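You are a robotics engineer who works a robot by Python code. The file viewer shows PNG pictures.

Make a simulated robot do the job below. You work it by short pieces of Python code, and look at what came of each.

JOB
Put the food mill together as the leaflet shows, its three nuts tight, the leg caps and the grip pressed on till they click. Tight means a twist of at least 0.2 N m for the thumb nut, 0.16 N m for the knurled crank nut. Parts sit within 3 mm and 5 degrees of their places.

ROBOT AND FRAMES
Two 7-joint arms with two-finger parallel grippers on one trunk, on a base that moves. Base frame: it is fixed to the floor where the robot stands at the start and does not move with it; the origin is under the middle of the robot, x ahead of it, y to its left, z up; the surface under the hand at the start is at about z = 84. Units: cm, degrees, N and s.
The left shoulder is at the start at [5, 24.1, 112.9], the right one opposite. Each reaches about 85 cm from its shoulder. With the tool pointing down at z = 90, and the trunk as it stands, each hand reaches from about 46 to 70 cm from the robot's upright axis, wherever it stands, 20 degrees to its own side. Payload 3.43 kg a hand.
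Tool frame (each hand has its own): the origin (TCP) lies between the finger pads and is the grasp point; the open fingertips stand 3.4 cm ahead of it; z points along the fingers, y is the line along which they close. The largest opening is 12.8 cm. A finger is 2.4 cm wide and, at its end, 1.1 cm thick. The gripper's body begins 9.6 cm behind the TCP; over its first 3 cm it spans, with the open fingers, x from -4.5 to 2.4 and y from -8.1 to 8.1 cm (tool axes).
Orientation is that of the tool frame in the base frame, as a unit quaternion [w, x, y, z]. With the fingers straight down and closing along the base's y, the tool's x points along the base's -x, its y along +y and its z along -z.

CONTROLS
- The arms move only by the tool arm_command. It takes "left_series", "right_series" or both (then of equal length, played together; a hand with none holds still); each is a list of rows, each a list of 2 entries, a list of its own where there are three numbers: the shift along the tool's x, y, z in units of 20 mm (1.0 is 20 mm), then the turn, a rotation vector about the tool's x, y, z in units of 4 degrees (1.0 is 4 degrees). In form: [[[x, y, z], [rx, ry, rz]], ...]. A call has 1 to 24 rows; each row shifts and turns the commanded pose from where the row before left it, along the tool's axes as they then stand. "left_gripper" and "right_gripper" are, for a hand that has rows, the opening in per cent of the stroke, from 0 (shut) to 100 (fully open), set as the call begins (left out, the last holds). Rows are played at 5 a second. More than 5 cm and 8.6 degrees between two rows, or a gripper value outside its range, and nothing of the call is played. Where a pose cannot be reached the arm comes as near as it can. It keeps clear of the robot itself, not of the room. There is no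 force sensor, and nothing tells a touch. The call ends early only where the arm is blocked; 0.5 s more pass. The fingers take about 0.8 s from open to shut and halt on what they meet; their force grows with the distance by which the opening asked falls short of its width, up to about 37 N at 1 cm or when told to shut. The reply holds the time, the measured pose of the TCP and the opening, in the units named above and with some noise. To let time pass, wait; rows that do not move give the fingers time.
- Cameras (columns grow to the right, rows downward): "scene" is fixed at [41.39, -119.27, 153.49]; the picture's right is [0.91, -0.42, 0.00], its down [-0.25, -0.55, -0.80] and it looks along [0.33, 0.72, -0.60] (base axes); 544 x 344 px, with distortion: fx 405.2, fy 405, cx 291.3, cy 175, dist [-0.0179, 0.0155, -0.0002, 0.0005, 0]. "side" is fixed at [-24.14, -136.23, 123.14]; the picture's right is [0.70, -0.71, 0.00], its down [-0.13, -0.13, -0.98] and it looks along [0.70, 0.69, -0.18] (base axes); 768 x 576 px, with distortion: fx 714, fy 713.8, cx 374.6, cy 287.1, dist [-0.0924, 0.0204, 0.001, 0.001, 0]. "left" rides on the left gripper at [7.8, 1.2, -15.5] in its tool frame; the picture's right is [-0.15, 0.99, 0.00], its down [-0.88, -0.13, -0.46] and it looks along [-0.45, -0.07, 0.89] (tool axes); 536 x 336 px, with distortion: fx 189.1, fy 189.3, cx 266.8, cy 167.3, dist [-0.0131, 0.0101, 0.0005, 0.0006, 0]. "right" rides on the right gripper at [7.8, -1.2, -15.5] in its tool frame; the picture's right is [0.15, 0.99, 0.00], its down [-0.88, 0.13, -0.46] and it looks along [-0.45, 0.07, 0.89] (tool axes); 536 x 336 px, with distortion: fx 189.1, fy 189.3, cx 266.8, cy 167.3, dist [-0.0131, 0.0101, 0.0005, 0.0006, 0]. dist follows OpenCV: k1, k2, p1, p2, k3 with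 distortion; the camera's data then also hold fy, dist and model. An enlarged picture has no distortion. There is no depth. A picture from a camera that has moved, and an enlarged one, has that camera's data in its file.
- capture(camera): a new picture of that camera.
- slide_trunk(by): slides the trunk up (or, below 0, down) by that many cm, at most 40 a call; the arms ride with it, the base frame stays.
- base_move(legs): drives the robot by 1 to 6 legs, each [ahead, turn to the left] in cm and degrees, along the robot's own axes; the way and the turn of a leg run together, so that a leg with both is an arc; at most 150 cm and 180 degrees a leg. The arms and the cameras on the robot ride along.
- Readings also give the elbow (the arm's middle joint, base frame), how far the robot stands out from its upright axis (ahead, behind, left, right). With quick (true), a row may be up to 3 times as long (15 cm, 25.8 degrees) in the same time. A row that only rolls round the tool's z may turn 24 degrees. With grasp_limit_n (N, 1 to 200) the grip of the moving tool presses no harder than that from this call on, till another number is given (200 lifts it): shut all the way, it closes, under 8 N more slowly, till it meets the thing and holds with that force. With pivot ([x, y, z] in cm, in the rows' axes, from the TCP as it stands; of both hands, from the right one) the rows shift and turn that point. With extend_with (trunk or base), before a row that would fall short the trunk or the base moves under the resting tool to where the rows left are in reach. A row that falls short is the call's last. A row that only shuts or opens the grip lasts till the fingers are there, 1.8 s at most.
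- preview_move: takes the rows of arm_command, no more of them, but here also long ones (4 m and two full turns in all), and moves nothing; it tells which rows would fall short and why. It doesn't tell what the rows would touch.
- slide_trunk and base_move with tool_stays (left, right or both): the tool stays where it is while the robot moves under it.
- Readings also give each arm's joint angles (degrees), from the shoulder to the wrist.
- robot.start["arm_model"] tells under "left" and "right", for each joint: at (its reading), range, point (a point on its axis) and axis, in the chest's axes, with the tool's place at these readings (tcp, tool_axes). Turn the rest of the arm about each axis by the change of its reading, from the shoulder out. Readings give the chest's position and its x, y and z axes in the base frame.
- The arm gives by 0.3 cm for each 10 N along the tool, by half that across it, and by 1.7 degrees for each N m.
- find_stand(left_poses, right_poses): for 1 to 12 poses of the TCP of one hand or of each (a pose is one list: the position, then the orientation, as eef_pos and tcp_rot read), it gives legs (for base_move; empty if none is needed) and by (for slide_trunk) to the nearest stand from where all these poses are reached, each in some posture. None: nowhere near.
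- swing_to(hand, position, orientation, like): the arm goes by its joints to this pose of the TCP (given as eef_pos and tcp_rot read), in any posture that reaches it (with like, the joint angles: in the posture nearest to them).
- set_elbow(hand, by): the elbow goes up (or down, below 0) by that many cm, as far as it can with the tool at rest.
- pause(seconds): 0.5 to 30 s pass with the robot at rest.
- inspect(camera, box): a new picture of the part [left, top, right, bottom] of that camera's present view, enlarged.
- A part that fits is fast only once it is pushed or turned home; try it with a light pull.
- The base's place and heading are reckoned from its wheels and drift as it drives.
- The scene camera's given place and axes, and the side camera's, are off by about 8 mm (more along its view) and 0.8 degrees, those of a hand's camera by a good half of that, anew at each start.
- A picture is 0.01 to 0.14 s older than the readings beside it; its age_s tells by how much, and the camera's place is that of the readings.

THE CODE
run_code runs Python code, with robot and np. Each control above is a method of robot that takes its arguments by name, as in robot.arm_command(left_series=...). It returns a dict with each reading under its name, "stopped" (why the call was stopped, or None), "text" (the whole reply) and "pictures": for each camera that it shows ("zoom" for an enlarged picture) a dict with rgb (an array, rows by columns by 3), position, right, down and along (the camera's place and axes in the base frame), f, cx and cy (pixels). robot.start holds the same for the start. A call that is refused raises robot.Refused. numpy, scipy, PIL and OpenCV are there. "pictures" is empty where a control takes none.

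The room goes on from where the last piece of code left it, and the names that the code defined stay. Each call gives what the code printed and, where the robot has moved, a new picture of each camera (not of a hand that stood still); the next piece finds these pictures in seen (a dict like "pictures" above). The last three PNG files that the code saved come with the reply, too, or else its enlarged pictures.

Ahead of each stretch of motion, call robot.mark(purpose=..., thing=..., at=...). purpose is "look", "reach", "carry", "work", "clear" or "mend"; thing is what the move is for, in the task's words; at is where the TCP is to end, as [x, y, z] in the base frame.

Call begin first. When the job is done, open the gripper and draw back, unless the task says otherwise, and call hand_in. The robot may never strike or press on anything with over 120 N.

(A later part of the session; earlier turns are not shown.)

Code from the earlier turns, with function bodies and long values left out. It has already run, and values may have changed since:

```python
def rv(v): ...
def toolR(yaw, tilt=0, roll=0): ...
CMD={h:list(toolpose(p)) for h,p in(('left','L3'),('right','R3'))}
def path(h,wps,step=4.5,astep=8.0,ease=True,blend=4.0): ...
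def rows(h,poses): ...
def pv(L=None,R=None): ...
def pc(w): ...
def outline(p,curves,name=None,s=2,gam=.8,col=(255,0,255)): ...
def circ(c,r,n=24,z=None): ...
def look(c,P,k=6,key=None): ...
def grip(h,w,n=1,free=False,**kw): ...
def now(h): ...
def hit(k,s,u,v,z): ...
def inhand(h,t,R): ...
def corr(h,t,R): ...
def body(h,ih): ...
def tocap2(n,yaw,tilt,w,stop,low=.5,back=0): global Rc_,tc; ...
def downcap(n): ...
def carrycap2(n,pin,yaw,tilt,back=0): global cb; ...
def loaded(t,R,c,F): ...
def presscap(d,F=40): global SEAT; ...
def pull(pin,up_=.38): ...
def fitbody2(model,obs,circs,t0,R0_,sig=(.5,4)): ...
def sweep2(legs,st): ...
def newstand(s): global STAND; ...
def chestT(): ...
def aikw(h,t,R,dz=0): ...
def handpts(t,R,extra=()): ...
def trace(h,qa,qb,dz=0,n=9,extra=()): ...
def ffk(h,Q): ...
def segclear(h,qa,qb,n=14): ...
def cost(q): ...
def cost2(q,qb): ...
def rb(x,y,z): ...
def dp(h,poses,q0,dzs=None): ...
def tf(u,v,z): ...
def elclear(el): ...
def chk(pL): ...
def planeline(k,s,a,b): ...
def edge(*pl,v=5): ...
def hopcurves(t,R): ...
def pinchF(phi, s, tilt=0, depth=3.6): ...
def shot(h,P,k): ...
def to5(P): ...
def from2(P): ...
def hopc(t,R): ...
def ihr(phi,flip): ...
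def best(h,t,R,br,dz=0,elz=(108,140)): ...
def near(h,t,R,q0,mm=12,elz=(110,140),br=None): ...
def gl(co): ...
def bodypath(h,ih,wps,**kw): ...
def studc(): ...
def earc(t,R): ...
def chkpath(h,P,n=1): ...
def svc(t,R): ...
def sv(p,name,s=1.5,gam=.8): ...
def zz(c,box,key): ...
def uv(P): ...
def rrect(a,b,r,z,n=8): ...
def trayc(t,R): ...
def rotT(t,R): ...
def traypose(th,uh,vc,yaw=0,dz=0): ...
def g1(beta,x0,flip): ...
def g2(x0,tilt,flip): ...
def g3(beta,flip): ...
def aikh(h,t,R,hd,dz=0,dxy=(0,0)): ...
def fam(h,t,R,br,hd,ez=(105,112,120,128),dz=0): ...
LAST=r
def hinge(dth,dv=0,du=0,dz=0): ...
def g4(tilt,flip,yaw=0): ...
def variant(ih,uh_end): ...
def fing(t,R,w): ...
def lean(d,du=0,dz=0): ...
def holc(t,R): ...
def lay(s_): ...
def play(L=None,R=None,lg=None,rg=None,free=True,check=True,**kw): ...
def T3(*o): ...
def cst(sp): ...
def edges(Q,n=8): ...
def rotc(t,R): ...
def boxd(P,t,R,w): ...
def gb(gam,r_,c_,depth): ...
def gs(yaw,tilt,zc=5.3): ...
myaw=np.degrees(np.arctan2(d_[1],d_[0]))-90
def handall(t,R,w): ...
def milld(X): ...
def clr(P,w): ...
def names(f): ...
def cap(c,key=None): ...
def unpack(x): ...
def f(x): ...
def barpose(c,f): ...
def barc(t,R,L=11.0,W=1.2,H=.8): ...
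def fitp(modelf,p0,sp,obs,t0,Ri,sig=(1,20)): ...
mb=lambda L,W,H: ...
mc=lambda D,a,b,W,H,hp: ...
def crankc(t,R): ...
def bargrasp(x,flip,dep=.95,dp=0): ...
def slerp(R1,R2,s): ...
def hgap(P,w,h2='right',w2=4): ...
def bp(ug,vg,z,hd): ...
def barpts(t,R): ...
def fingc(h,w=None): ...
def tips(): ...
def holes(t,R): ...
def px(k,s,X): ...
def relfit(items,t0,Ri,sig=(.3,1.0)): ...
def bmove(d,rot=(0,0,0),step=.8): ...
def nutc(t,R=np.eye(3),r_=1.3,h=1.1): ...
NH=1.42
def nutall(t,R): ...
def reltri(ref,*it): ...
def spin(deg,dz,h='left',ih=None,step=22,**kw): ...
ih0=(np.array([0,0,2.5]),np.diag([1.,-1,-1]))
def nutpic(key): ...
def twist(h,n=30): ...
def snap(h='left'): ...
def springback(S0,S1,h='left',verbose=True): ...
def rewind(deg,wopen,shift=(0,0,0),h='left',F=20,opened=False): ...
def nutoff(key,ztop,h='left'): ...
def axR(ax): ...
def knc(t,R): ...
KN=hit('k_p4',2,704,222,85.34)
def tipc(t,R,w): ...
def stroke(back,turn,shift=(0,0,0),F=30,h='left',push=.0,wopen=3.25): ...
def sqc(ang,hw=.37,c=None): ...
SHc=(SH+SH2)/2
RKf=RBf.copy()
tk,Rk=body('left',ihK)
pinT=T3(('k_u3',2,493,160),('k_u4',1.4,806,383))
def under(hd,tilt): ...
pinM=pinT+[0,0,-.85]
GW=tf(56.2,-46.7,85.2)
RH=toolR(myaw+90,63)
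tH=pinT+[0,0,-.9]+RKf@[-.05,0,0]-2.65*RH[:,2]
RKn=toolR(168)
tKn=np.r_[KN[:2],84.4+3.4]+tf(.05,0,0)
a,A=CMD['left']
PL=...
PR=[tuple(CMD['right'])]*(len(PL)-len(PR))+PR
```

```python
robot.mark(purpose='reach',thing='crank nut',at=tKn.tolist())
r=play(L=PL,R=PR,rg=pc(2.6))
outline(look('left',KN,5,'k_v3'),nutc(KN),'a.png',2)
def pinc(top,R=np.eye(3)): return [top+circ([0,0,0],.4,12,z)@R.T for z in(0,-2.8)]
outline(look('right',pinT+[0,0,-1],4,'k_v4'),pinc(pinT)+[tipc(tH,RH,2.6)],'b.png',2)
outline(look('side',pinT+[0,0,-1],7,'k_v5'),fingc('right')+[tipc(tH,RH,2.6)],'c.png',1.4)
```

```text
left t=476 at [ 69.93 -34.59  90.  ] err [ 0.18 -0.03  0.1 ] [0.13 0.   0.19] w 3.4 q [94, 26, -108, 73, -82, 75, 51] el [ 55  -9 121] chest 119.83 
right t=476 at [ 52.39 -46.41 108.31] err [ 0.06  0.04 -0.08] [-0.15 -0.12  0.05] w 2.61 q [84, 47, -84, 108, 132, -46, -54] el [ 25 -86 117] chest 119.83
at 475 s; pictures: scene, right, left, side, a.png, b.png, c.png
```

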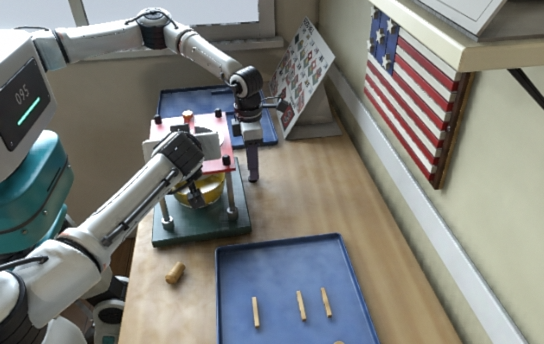

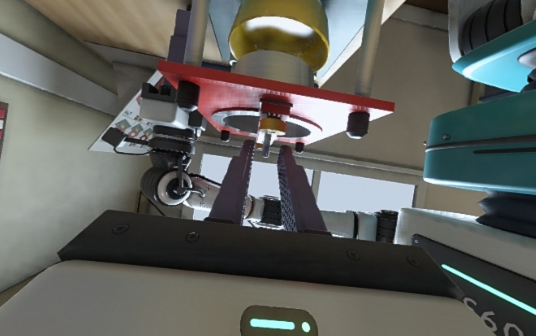

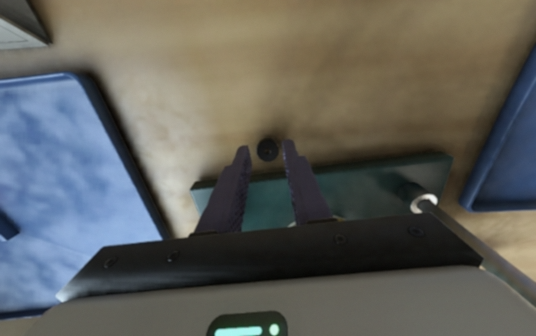

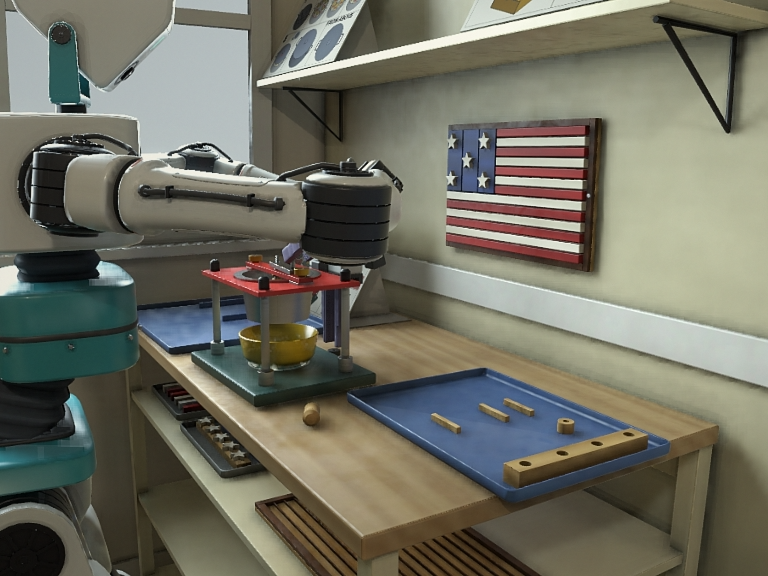

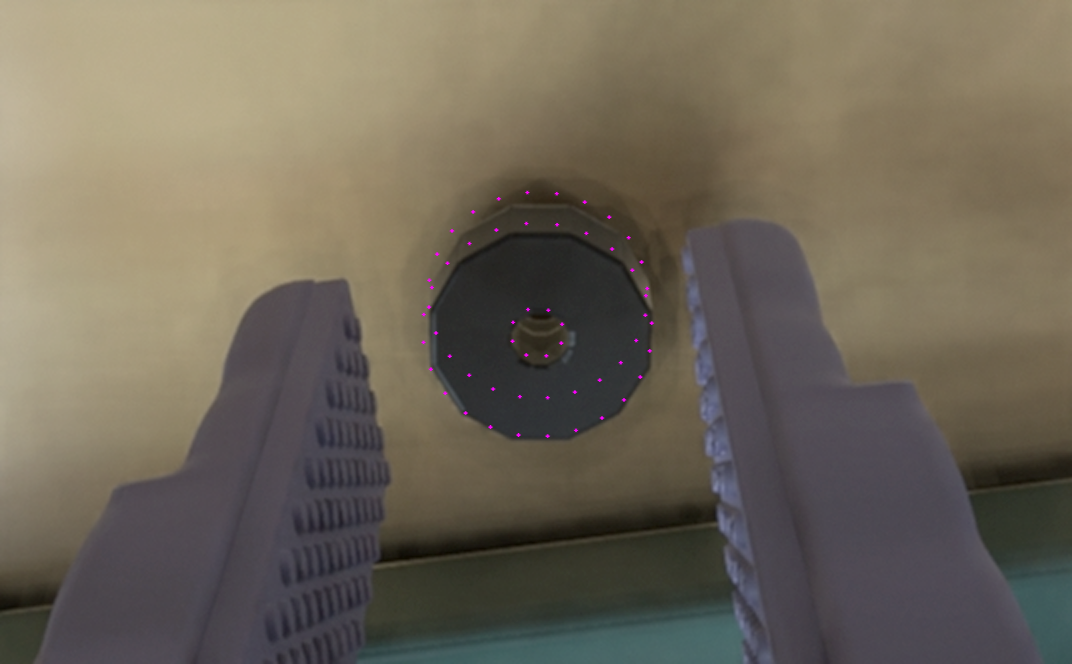

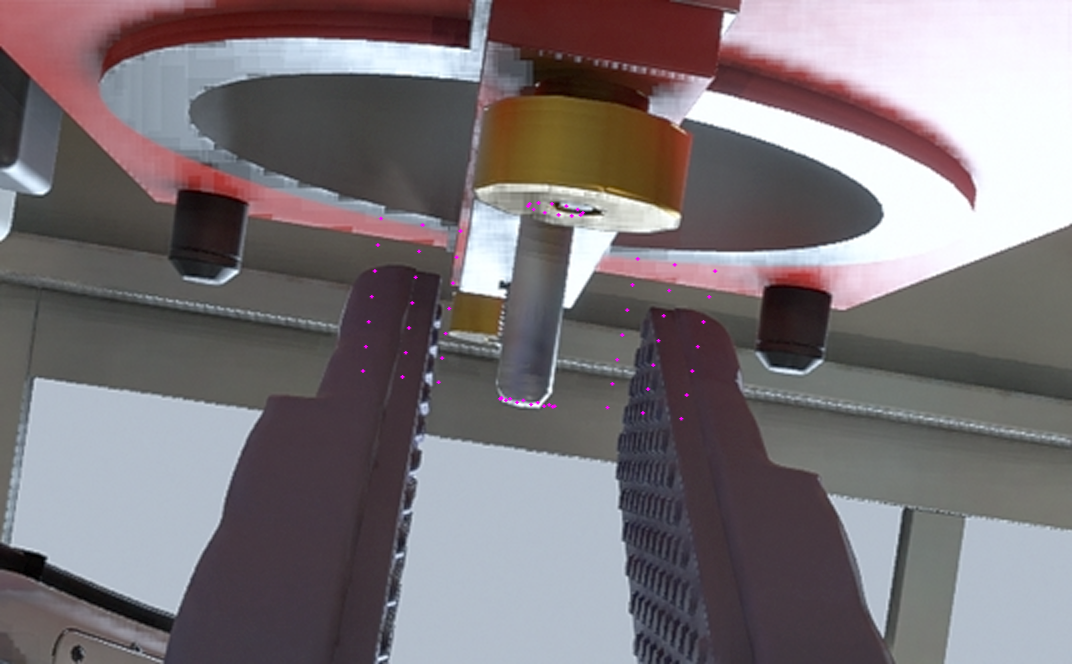

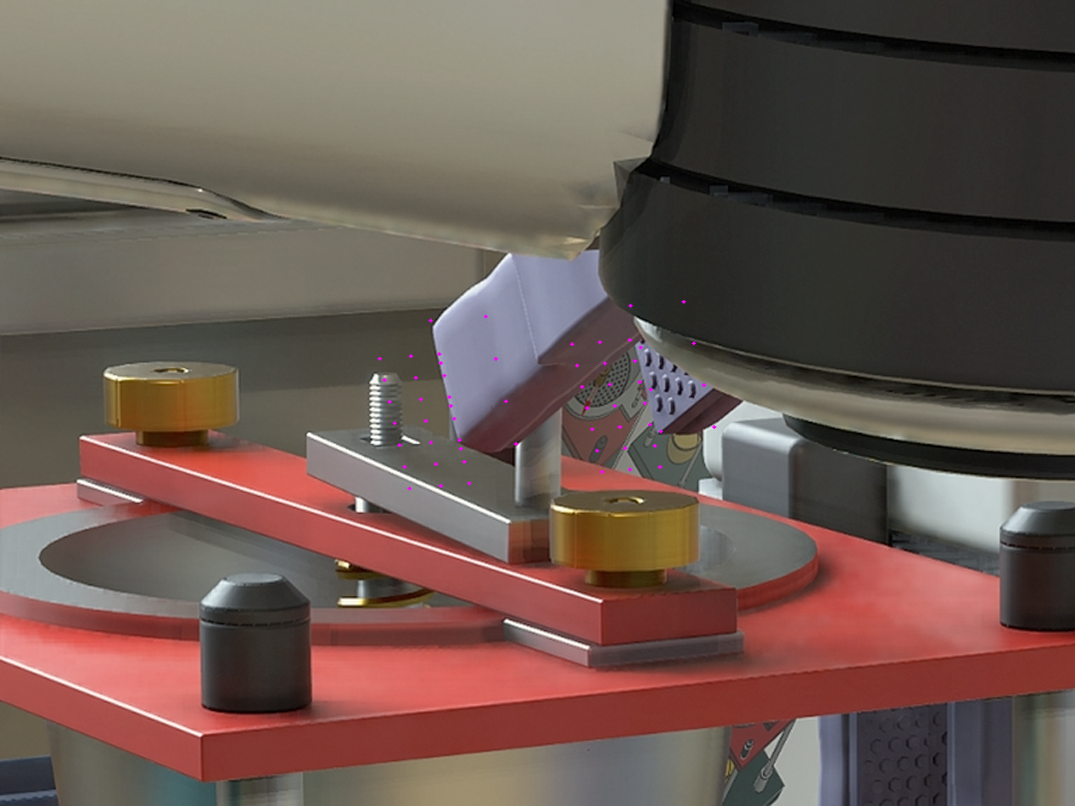

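```python
a,A=now('left'); e=hit('k_v3',2,541,340,85.34)-a; print(e)
ac,Ac=CMD['left']; PL=path('left',[(ac+[e[0]*.9,e[1]*.9,-(a[2]-87.8)],Ac,1.0)])
t,R=corr('right',tH+[0,0,.05],RH); PR=path('right',[(t,R,1.0)])
r=play(L=PL,R=PR,free=False)
r=play(L=[tuple(CMD['left'])]*2,R=[tuple(CMD['right'])]*2,lg=0,rg=0,free=False,grasp_limit_n=24)
piv=np.r_[SHc[:2],103.87]+RKf@[.6,0,0]; Q=rv(RKf[:,1]*np.radians(-3.4)); print(Q@(pinT-piv)+piv-SHc)
outline(look('left',KN,6,'k_v6'),nutc(KN),'a.png',2)
ac,Ac=CMD['right']
robot.mark(purpose='work',thing='crank',at=(Q@(ac-piv)+piv).tolist())
r=play(R=path('right',[(Q@(ac-piv)+piv,Q@Ac,.4)],astep=2),free=False)
tk=np.r_[SHc[:2],104.63]; Rk=RKf
outline(look('right',pinT+[0,0,-1],4,'k_v7'),[],'b.png',2)
outline(look('side',pinT+[0,0,-1.5]-RKf[:,0]*2,11,'k_v8'),crankc(tk,Rk),'c.png',1.4)
```

```text
[-0.33  0.03 -4.66]
left t=477 at [ 69.47 -34.54  87.71] err [-0.06  0.01 -0.04] [ 0.1  -0.02  0.17] w 3.4 q [92, 26, -109, 74, -84, 73, 52] el [ 55 -10 120] chest 119.66 
right t=477 at [ 52.67 -44.47 107.44] err [-0.03  0.09 -0.04] [-0.07  0.13 -0.01] w 2.61 q [84, 44, -86, 107, 132, -42, -53] el [ 26 -85 117] chest 119.66 
left t=478 at [ 69.46 -34.54  87.71] err [-0.06  0.   -0.04] [ 0.1  -0.02  0.2 ] w 2.46 q [92, 26, -109, 74, -84, 73, 52] el [ 55 -10 120] chest 119.66 
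right t=478 at [ 52.69 -44.48 107.45] err [-0.01  0.08 -0.03] [-0.04  0.07 -0.08] w 0.69 q [84, 44, -86, 107, 132, -42, -53] el [ 26 -85 117] chest 119.66 
[-1.16 -5.74  1.55]
right t=479 at [ 52.67 -44.36 107.99] err [-0.08 -0.02  0.05] [-0.07 -0.06 -0.  ] w 0.69 q [88, 43, -87, 107, 129, -44, -48] el [ 27 -85 119] chest 119.66
at 479 s; pictures: scene, right, left, side, a.png, b.png, c.png
```

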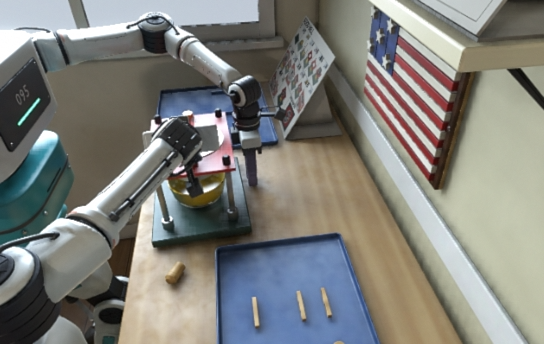

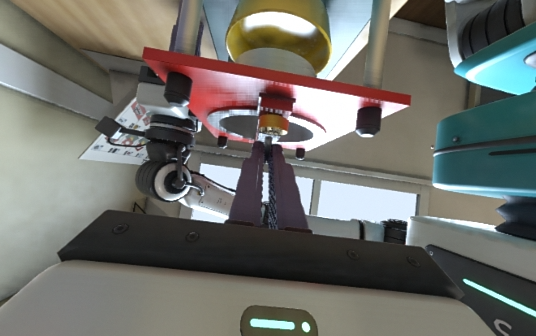

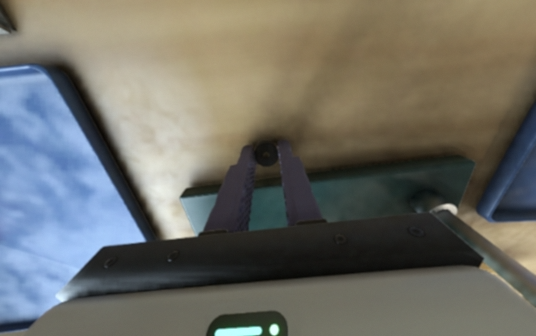

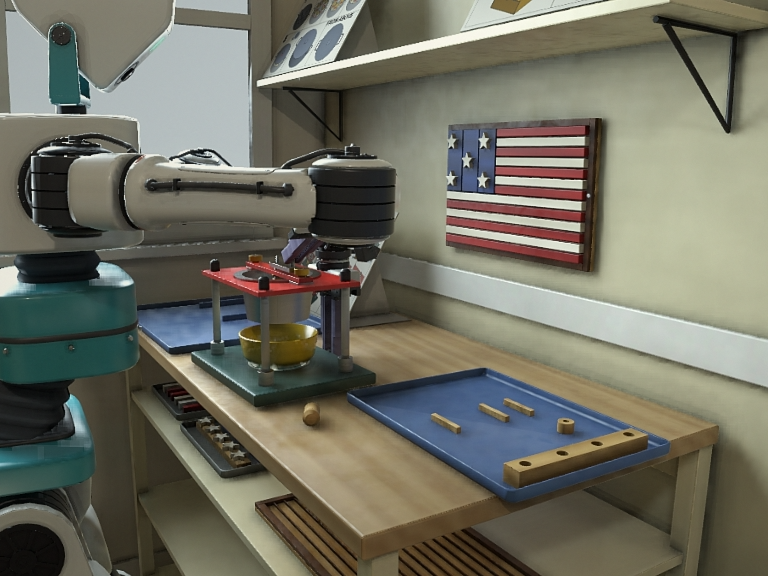

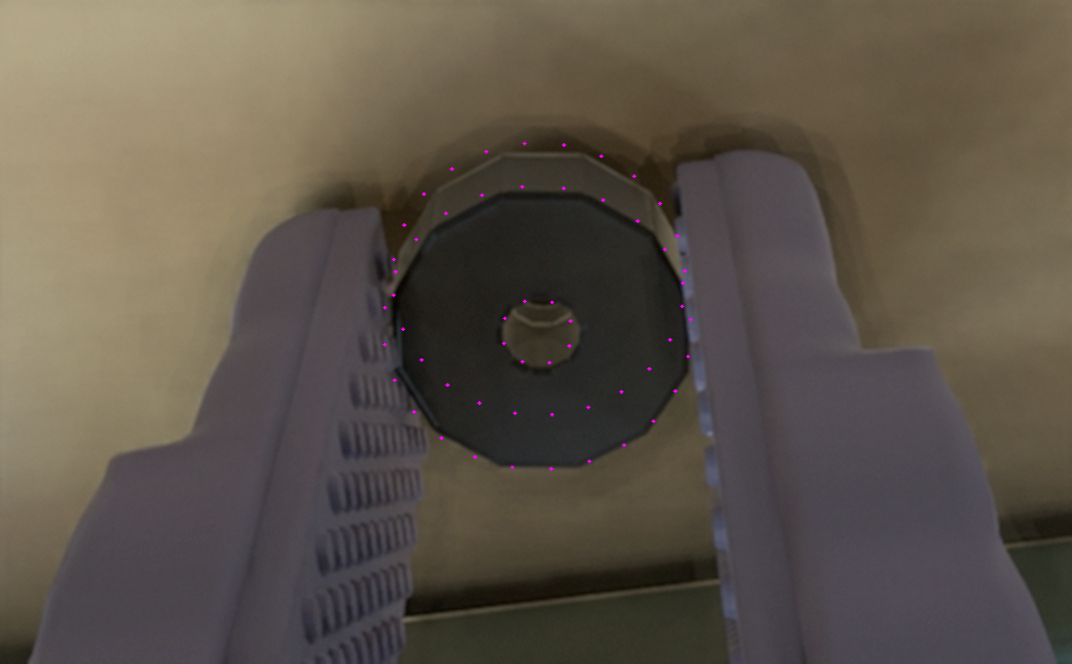

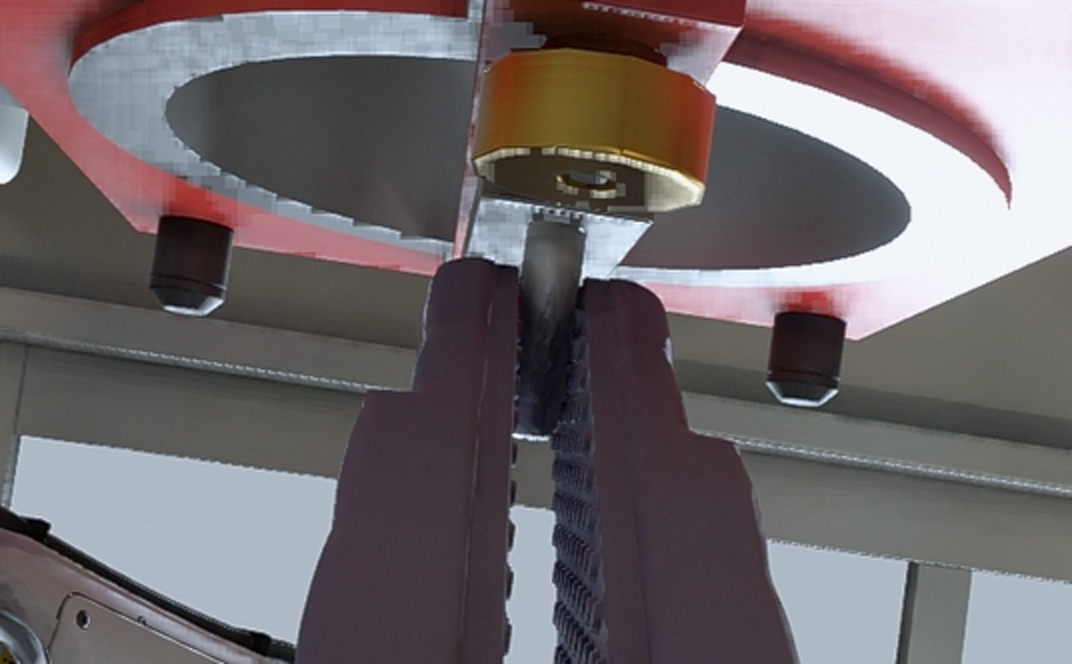

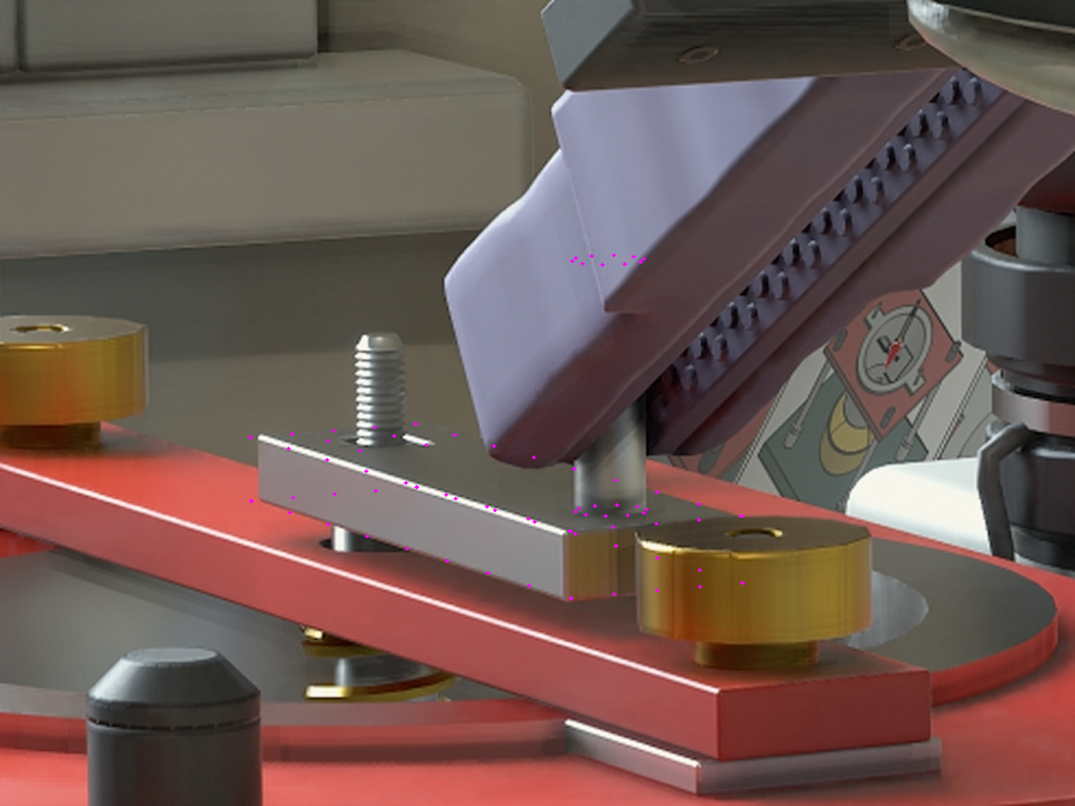

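```python
Nh=hit('k_v6',2,541,335,85.34); ihN=inhand('left',Nh,np.eye(3)); print(ihN[0]); ihN=(np.array([ihN[0][0],0,ihN[0][2]]),np.diag([1.,-1,-1]))
a,A=CMD['left']; Rs=toolR(252); th=np.r_[SHc[:2],105.85+.35+NH]-Rs@ihN[0]
PA=path('left',[(a+tf(.3,0,3),A,2.),(a+tf(.8,0,12),A),(np.r_[(a+tf(.5,0,0))[:2],112.5],toolR(205)),(th+[0,0,2.8],Rs),(th,Rs,1.8)],blend=4,astep=8.4)
chkpath('left',PA,3); clr(PA,2.4); g=hgap(PA,2.4,w2=.8); print(g)
assert min(g)>1.5
robot.mark(purpose='carry',thing='crank nut',at=(th-[0,0,1.3]).tolist())
r=play(L=PA)
tn,Rn_=body('left',ihN); print(tn-SHc)
outline(look('left',tn,4,'k_w1'),nutall(tn,Rn_)+crankc(tk,Rk),'a.png',2)
outline(look('side',SHc+[0,0,.5],14,'k_w3'),nutall(tn,Rn_)+[circ(SHc,.3,10)],'c.png',1.4)
outline(look('scene',SHc+[0,0,.5],10,'k_w2'),nutall(tn,Rn_)+[circ(SHc,.3,10)],'b.png',2)
```

```text
[ 0.2  -0.    2.36]
[ 69.6 -34.6  88.8] low 85.4 ([93, 26, -108, 74, -83, 74, 51], array([ 55., -10., 120.]))
[ 70.2 -34.7 100.9] low 97.5 ([105, 26, -107, 73, -74, 85, 54], array([ 54., -10., 127.]))
[ 70.  -34.7 109.6] low 106.2 ([114, 24, -106, 68, -68, 93, 76], array([ 53., -10., 131.]))
[ 64.6 -35.3 112.6] low 109.2 ([118, 27, -103, 80, -65, 95, 109], array([ 52.,  -8., 133.]))
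[ 56.6 -36.3 112.7] low 109.3 ([121, 30, -100, 96, -63, 93, 148], array([ 51.,  -7., 134.]))
[ 54.3 -36.5 110. ] low 106.6 ([119, 30, -99, 103, -65, 90, 160], array([ 51.,  -7., 133.]))
[ 54.3 -36.5 110. ] low 106.6 ([119, 30, -99, 103, -65, 90, 160], array([ 51.,  -7., 133.]))
mill gap [1.1, 1.0, 2.8, 4.5, 4.1, 3.9, 5.1, 6.1, 6.6, 6.4, 6.8, 6.9, 6.9, 6.6, 5.0, 4.2] low 85.4
[8.9, 8.7, 9.0, 10.2, 11.1, 11.4, 12.2, 12.8, 12.4, 10.0, 7.8, 5.9, 4.5, 3.6, 3.1, 3.2]
left t=482 at [ 54.22 -36.6  109.83] err [-0.13 -0.07 -0.15] [ 0.13  0.01 -0.11] w 2.46 q [124, 29, -106, 104, -61, 86, 158] el [ 51  -7 135] chest 119.77 
[-0.13 -0.06  1.62]
at 483 s; pictures: scene, left, side, a.png, c.png, b.png
```

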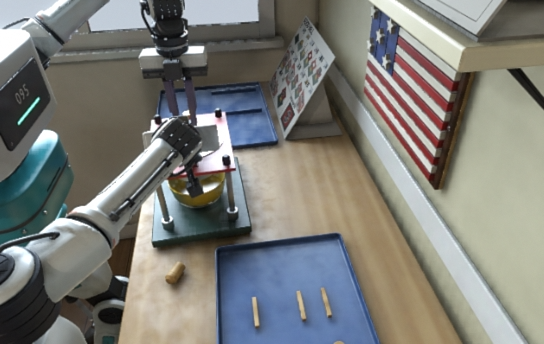

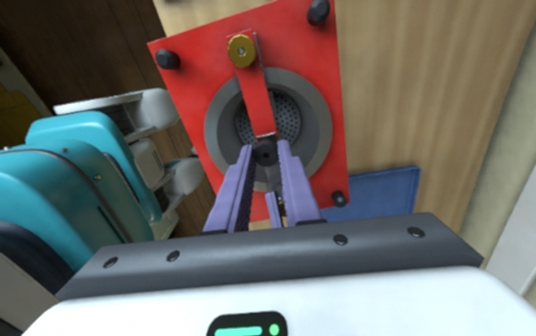

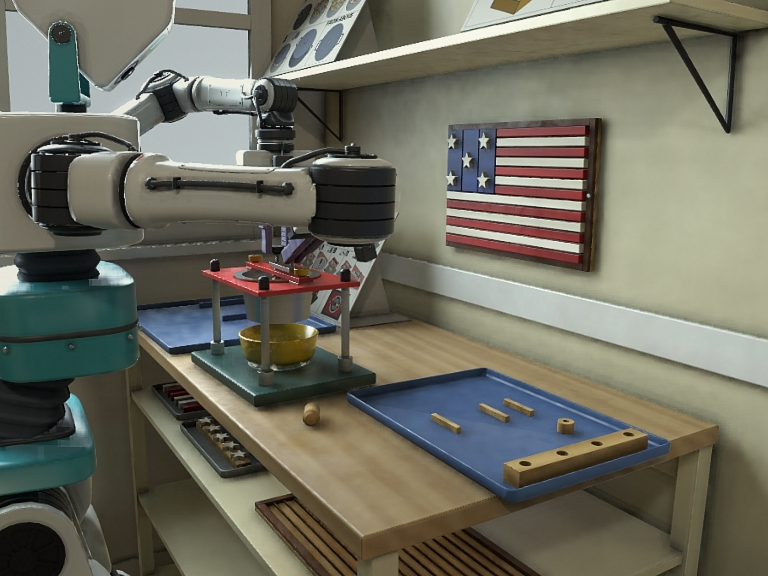

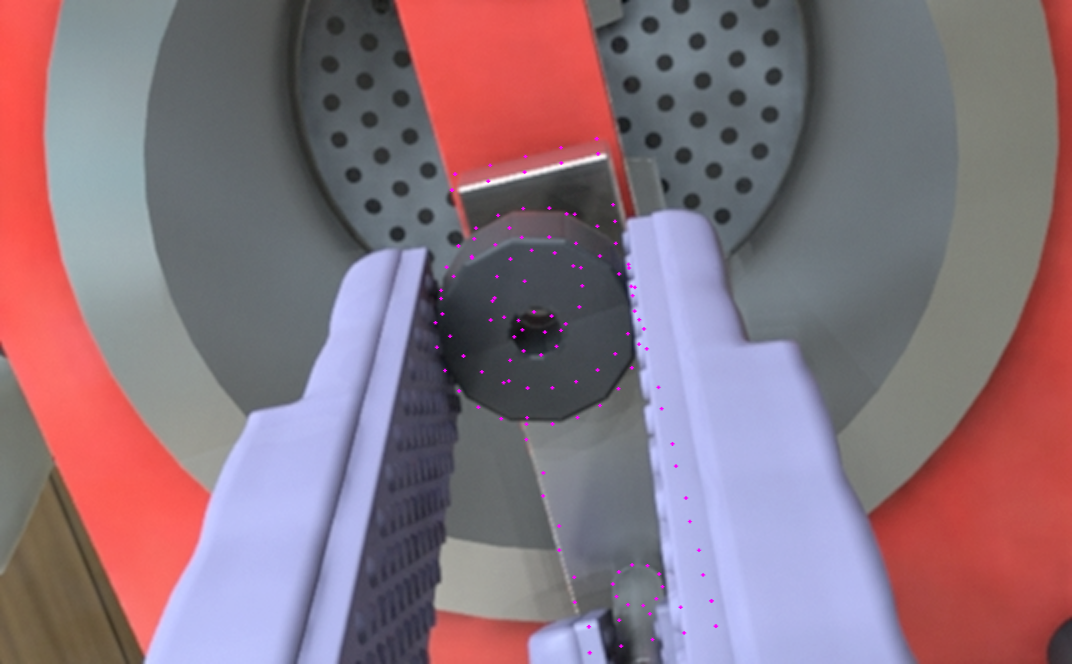

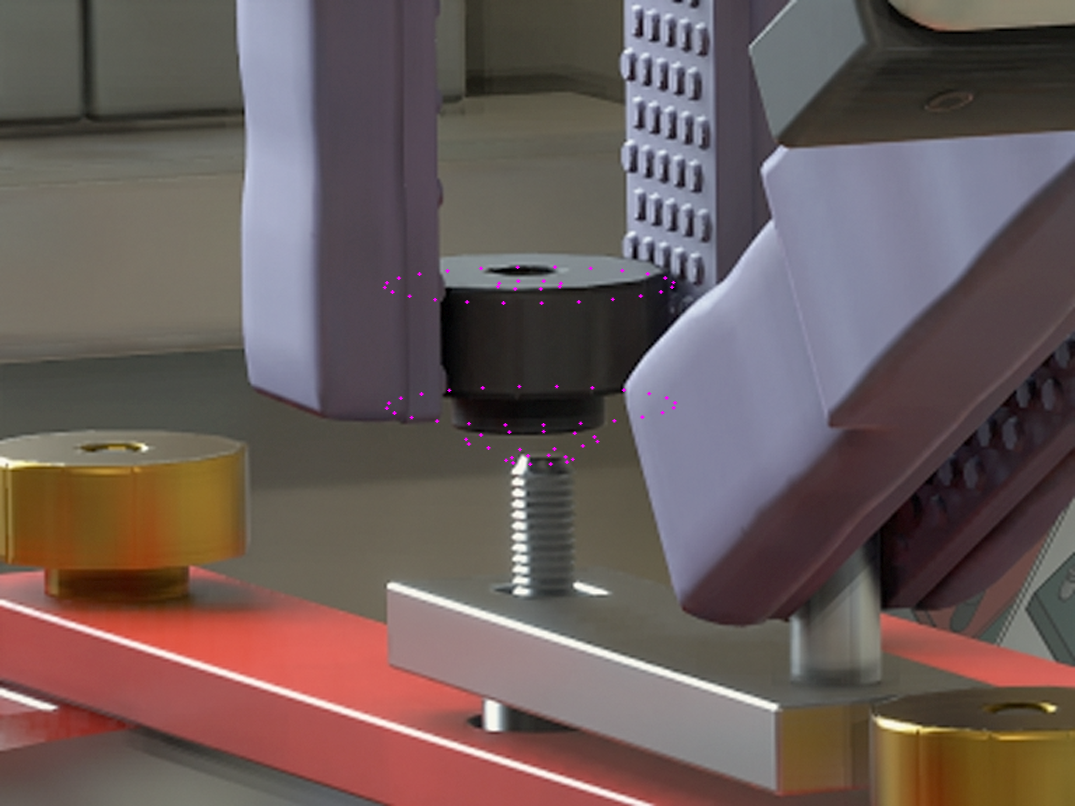

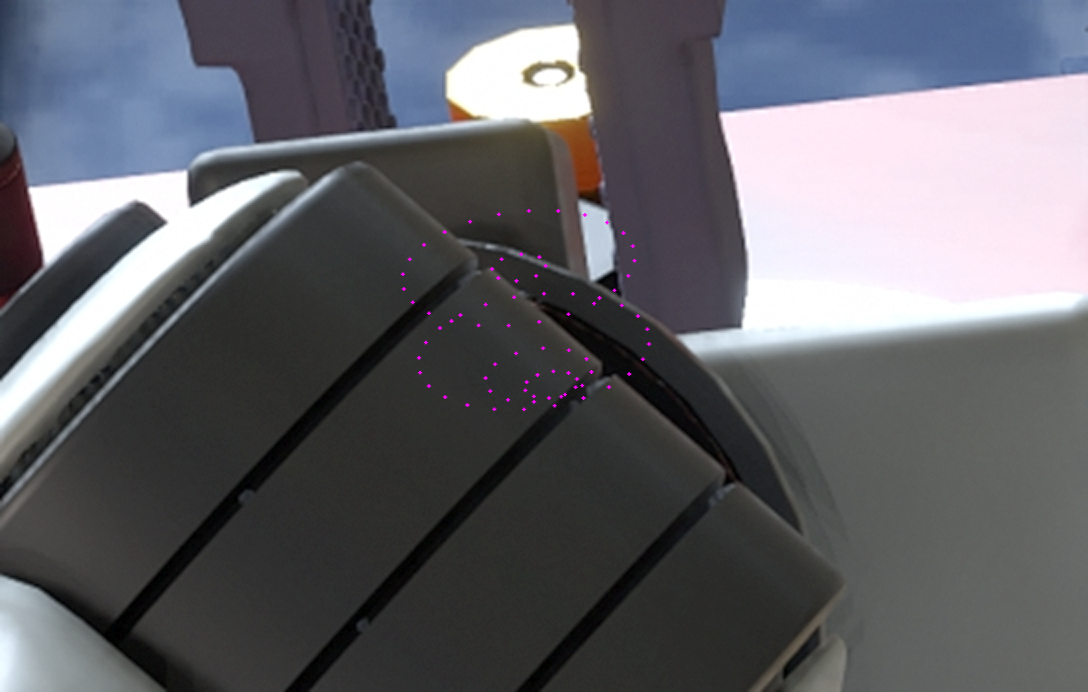

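```python
import inspect
print(SHc, ihN, ih0)
print(now('left'), now('right'))
```

```text
[ 54.41 -36.34 105.85] (array([0.2 , 0.  , 2.36]), array([[ 1.,  0.,  0.],
       [ 0., -1.,  0.],
       [ 0.,  0., -1.]])) (array([0. , 0. , 2.5]), array([[ 1.,  0.,  0.],
       [ 0., -1.,  0.],
       [ 0.,  0., -1.]]))
(array([ 54.22, -36.6 , 109.83]), array([[ 0.31,  0.95, -0.  ],
       [ 0.95, -0.31,  0.  ],
       [ 0.  , -0.  , -1.  ]])) (array([ 52.67, -44.36, 107.99]), array([[-0.1 , -0.98,  0.18],
       [-0.49,  0.21,  0.84],
       [-0.86,  0.  , -0.51]]))
at 483 s; pictures: none, as the robot has not moved
```

```python
a,A=CMD['left']
t=a+np.array([0.17,0.02,-0.6])
robot.mark(purpose='carry',thing='crank nut',at=[float(x) for x in t])
r=play(L=[(a+np.array([0.17,0.02,-0.15]),A),(t,A)],free=False)
print(now('left'),CMD['left'][0])
p=look('side',SHc,14,'k_x1'); q=look('left',SHc,6,'k_x2')
from PIL import Image
Image.fromarray(p['rgb']).save('a.png'); Image.fromarray(q['rgb']).resize((1072,672),Image.LANCZOS).save('b.png')
```

```text
left t=483 at [ 54.42 -36.59 109.35] err [-0.04 -0.05  0.03] [ 0.07 -0.02 -0.02] w 2.46 q [123, 30, -106, 104, -62, 85, 158] el [ 51  -7 135] chest 119.77 
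(array([ 54.42, -36.59, 109.35]), array([[ 0.31,  0.95,  0.  ],
       [ 0.95, -0.31,  0.  ],
       [ 0.  , -0.  , -1.  ]])) [ 54.47 -36.54 109.32]
at 483 s; pictures: scene, left, side, a.png, b.png
```

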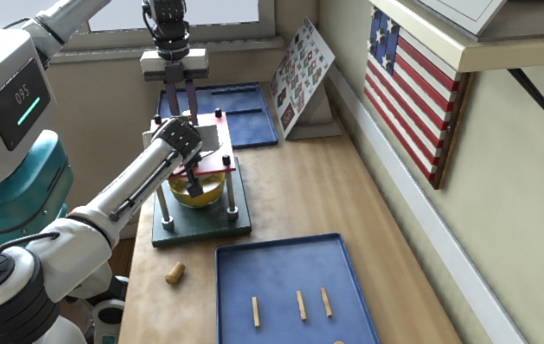

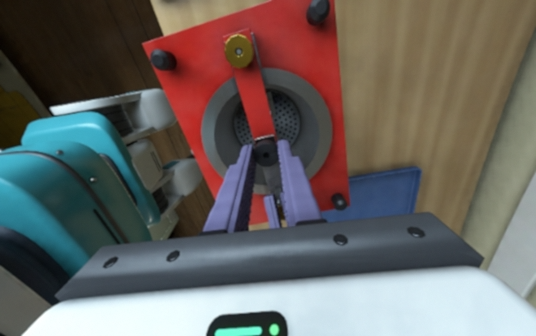

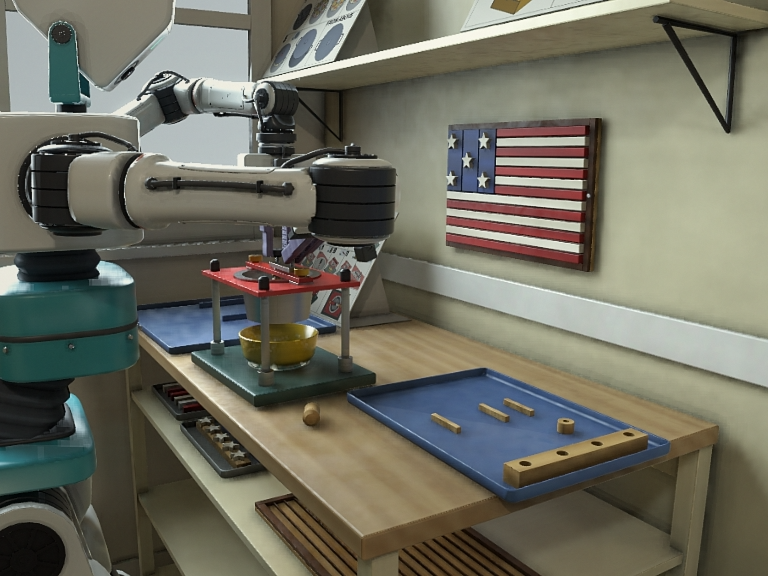

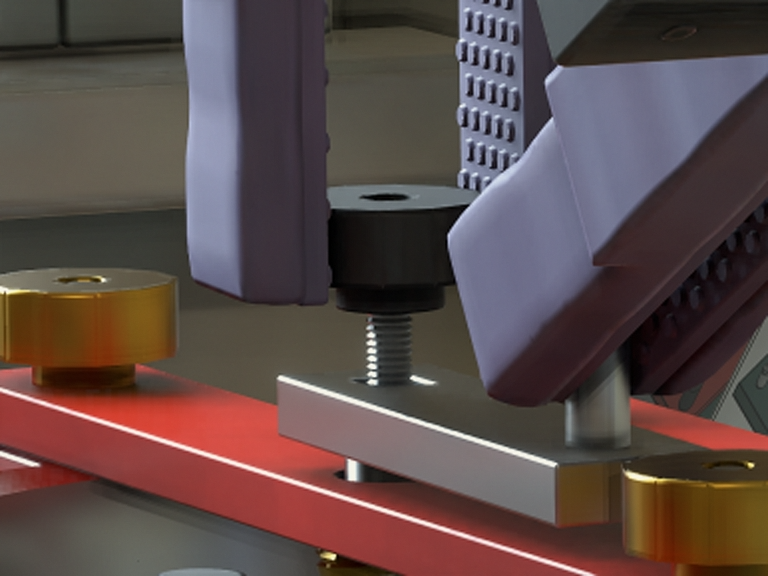

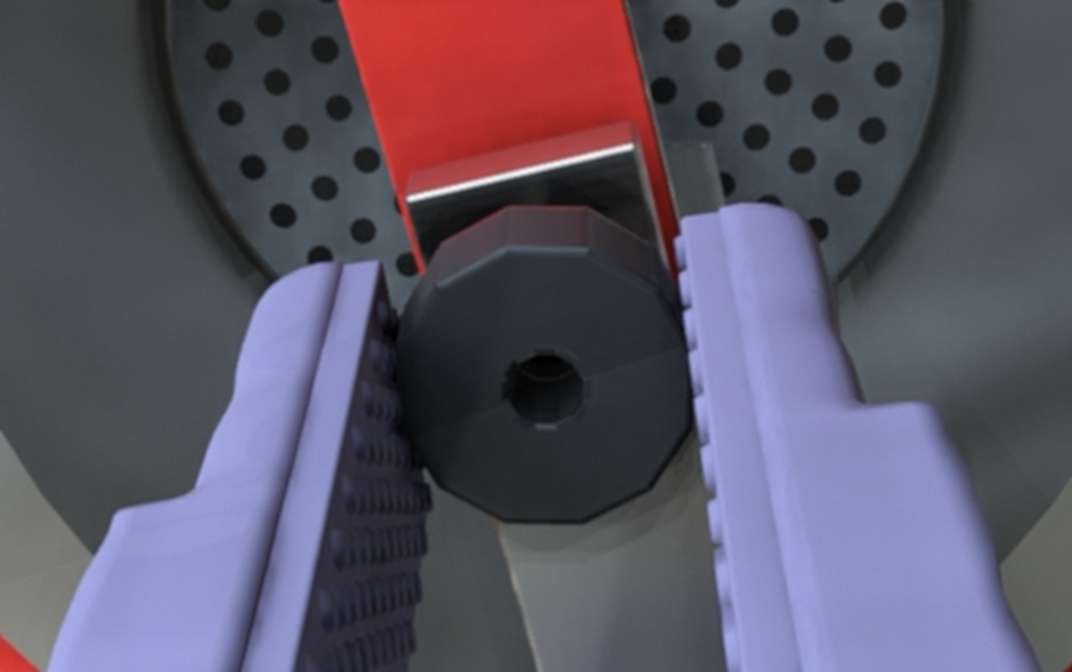

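```python
a,A=CMD['left']
t=a+np.array([0.0,0.0,-0.68])
r=play(L=[(a+np.array([0,0,-0.4]),A),(t,A)],free=False)
print(now('left'),CMD['left'][0])
p=look('side',SHc,14,'k_x3'); q=look('left',SHc,6,'k_x4')
Image.fromarray(p['rgb']).save('a.png'); Image.fromarray(q['rgb']).resize((1072,672),Image.LANCZOS).save('b.png')
```

```text
left t=484 at [ 54.43 -36.61 108.72] err [-0.03 -0.07  0.07] [ 0.05  0.04 -0.04] w 2.46 q [122, 30, -106, 104, -63, 84, 158] el [ 51  -7 134] chest 119.77 
(array([ 54.43, -36.61, 108.72]), array([[ 0.31,  0.95, -0.  ],
       [ 0.95, -0.31,  0.  ],
       [ 0.  , -0.  , -1.  ]])) [ 54.47 -36.54 108.64]
at 484 s; pictures: scene, left, side, a.png, b.png
```

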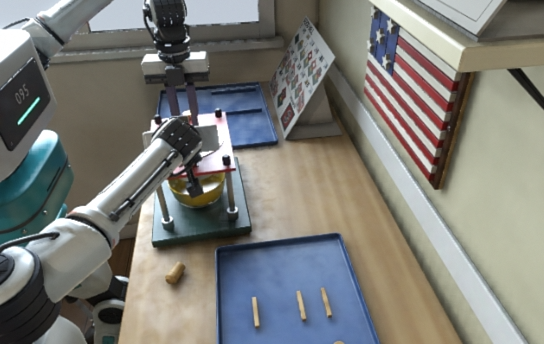

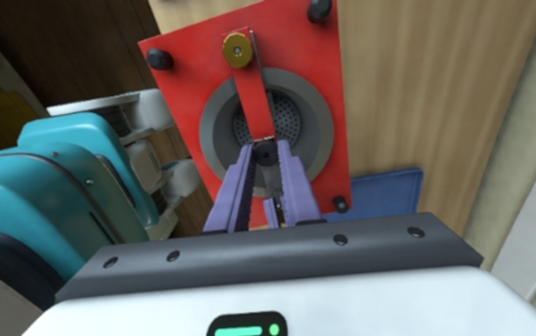

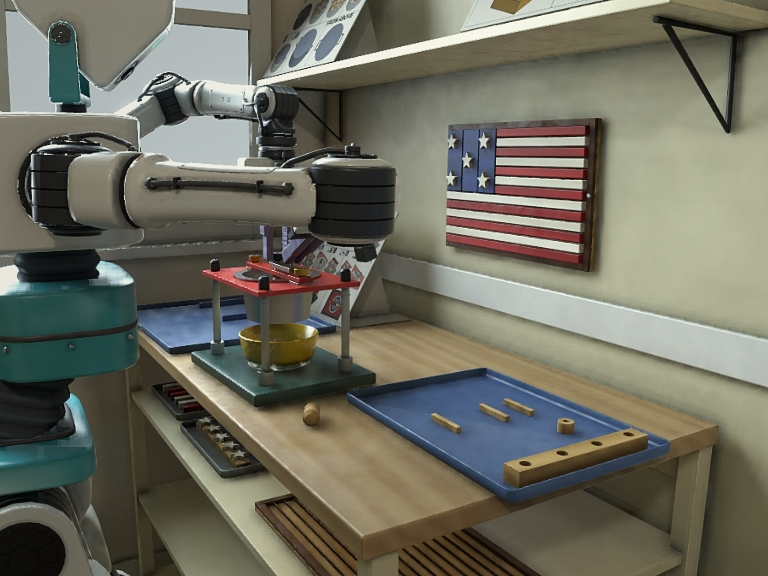

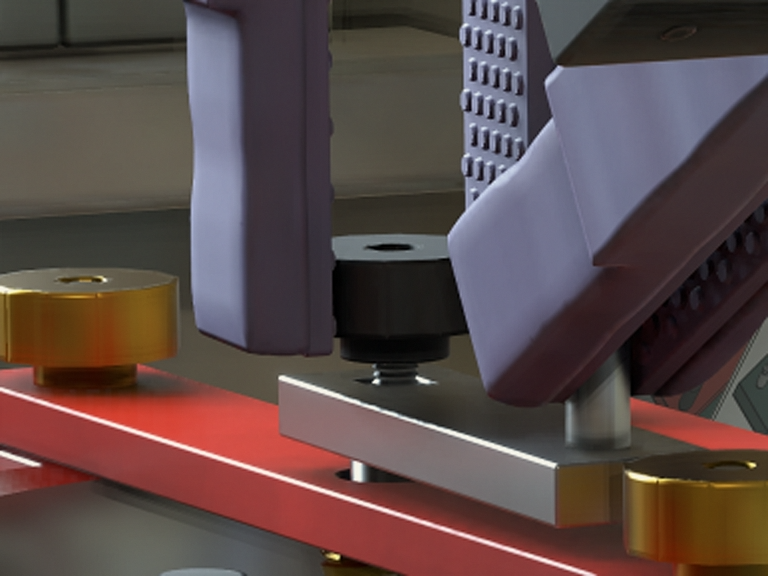

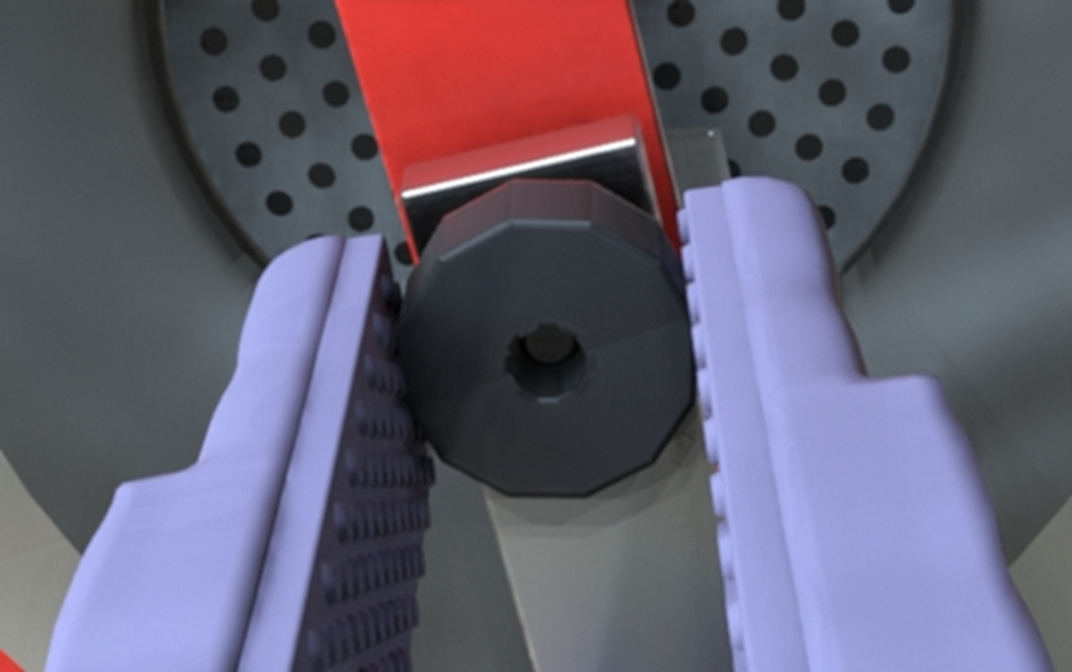

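```python
print(robot.start['arm_model']['left'])
a,A=CMD['left']; c=a+A@ihN[0]
P=[]
for i in range(0,16):
    R=A@rv([0,0,np.radians(22*i)]); P.append((c-R@ihN[0],R))
print([round(float(np.min(hgap([p],3.3,'right',0.7))),2) for p in P])
print(robot.preview_move(left_series=rows('left',P[1:]))['text'])
```

```text
{'at': [113.59, -0.33, -79.34, 81.88, -67.54, 102.82, -92.97], 'range': [[-66.0, 170.0], [-23.0, 147.0], [-147.0, 147.0], [2.0, 144.0], [-164.0, 164.0], [-115.0, 115.0], [-172.0, 172.0]], 'point': [[5.0, 17.68, 0.0], [5.0, 24.12, 0.0], [13.52, 24.06, 3.72], [33.25, 21.97, 12.74], [35.58, 12.89, 15.62], [36.61, -6.98, 20.15], [36.61, -6.98, 14.65]], 'axis': [[0.0, -1.0, 0.0], [-0.4002, 0.0, 0.9164], [-0.9164, 0.0058, -0.4002], [0.3923, -0.185, -0.9011], [-0.0509, 0.9737, -0.2221], [0.9986, 0.0522, 0.0], [0.0, 0.0002, 1.0]], 'slides': [False, False, False, False, False, False, False], 'tcp': [36.62, -6.98, -3.45], 'tool_axes': [[-1.0, -0.0005, 0.0], [-0.0005, 1.0, -0.0002], [0.0, -0.0002, -1.0]]}
[3.1, 2.1, 1.7, 1.4, 1.7, 1.6, 2.0, 2.8, 3.7, 2.7, 1.9, 1.6, 1.7, 1.4, 1.7, 2.2]
every row is in reach
at 484 s; pictures: scene, side
```

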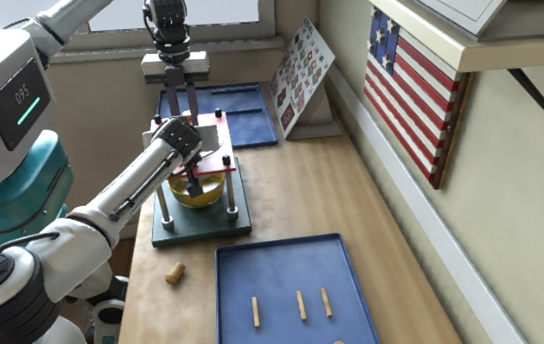

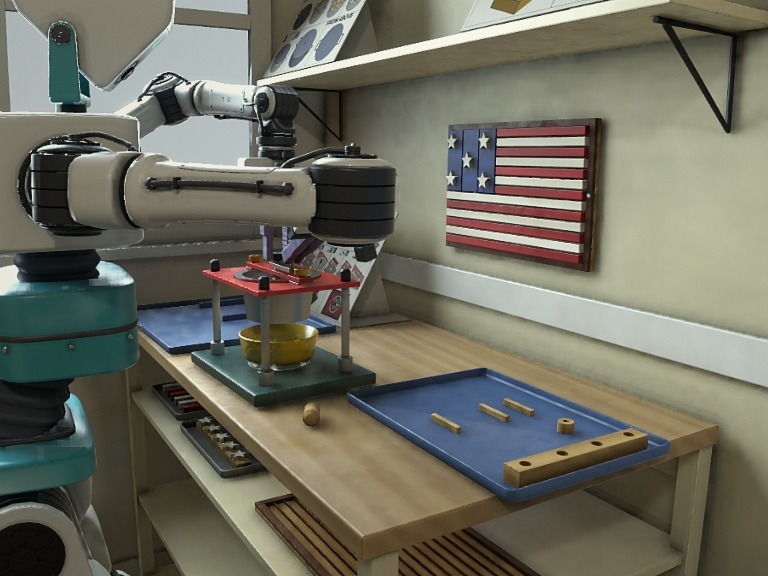

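```python
a,A=CMD['left']; c=a+A@ihN[0]
robot.mark(purpose='work',thing='crank nut',at=[float(x) for x in a-[0,0,0.16]])
P=[]
n=15
for i in range(1,n+1):
    R=A@rv([0,0,np.radians(322*i/n)]); P.append((c-[0,0,0.07*min(1,i/2)+0.09*i/n]-R@ihN[0],R))
r=play(L=P,free=False)
print(now('left'),CMD['left'][0])
p=look('side',SHc,14,'k_x5'); q=look('left',SHc+[0,0,.5],6,'k_x6')
Image.fromarray(p['rgb']).save('a.png'); Image.fromarray(q['rgb']).resize((1072,672),Image.LANCZOS).save('b.png')
```

```text
left t=487 at [ 54.61 -36.57 108.6 ] err [ 0.01 -0.03  0.11] [-0.27 -0.19 -0.15] w 2.46 q [101, 31, -80, 104, -77, 102, -158] el [ 54  -7 125] chest 120.0 
(array([ 54.61, -36.57, 108.6 ]), array([[-0.34,  0.94,  0.  ],
       [ 0.94,  0.34, -0.  ],
       [-0.  ,  0.  , -1.  ]])) [ 54.6  -36.54 108.48]
at 487 s; pictures: scene, left, side, a.png, b.png
```

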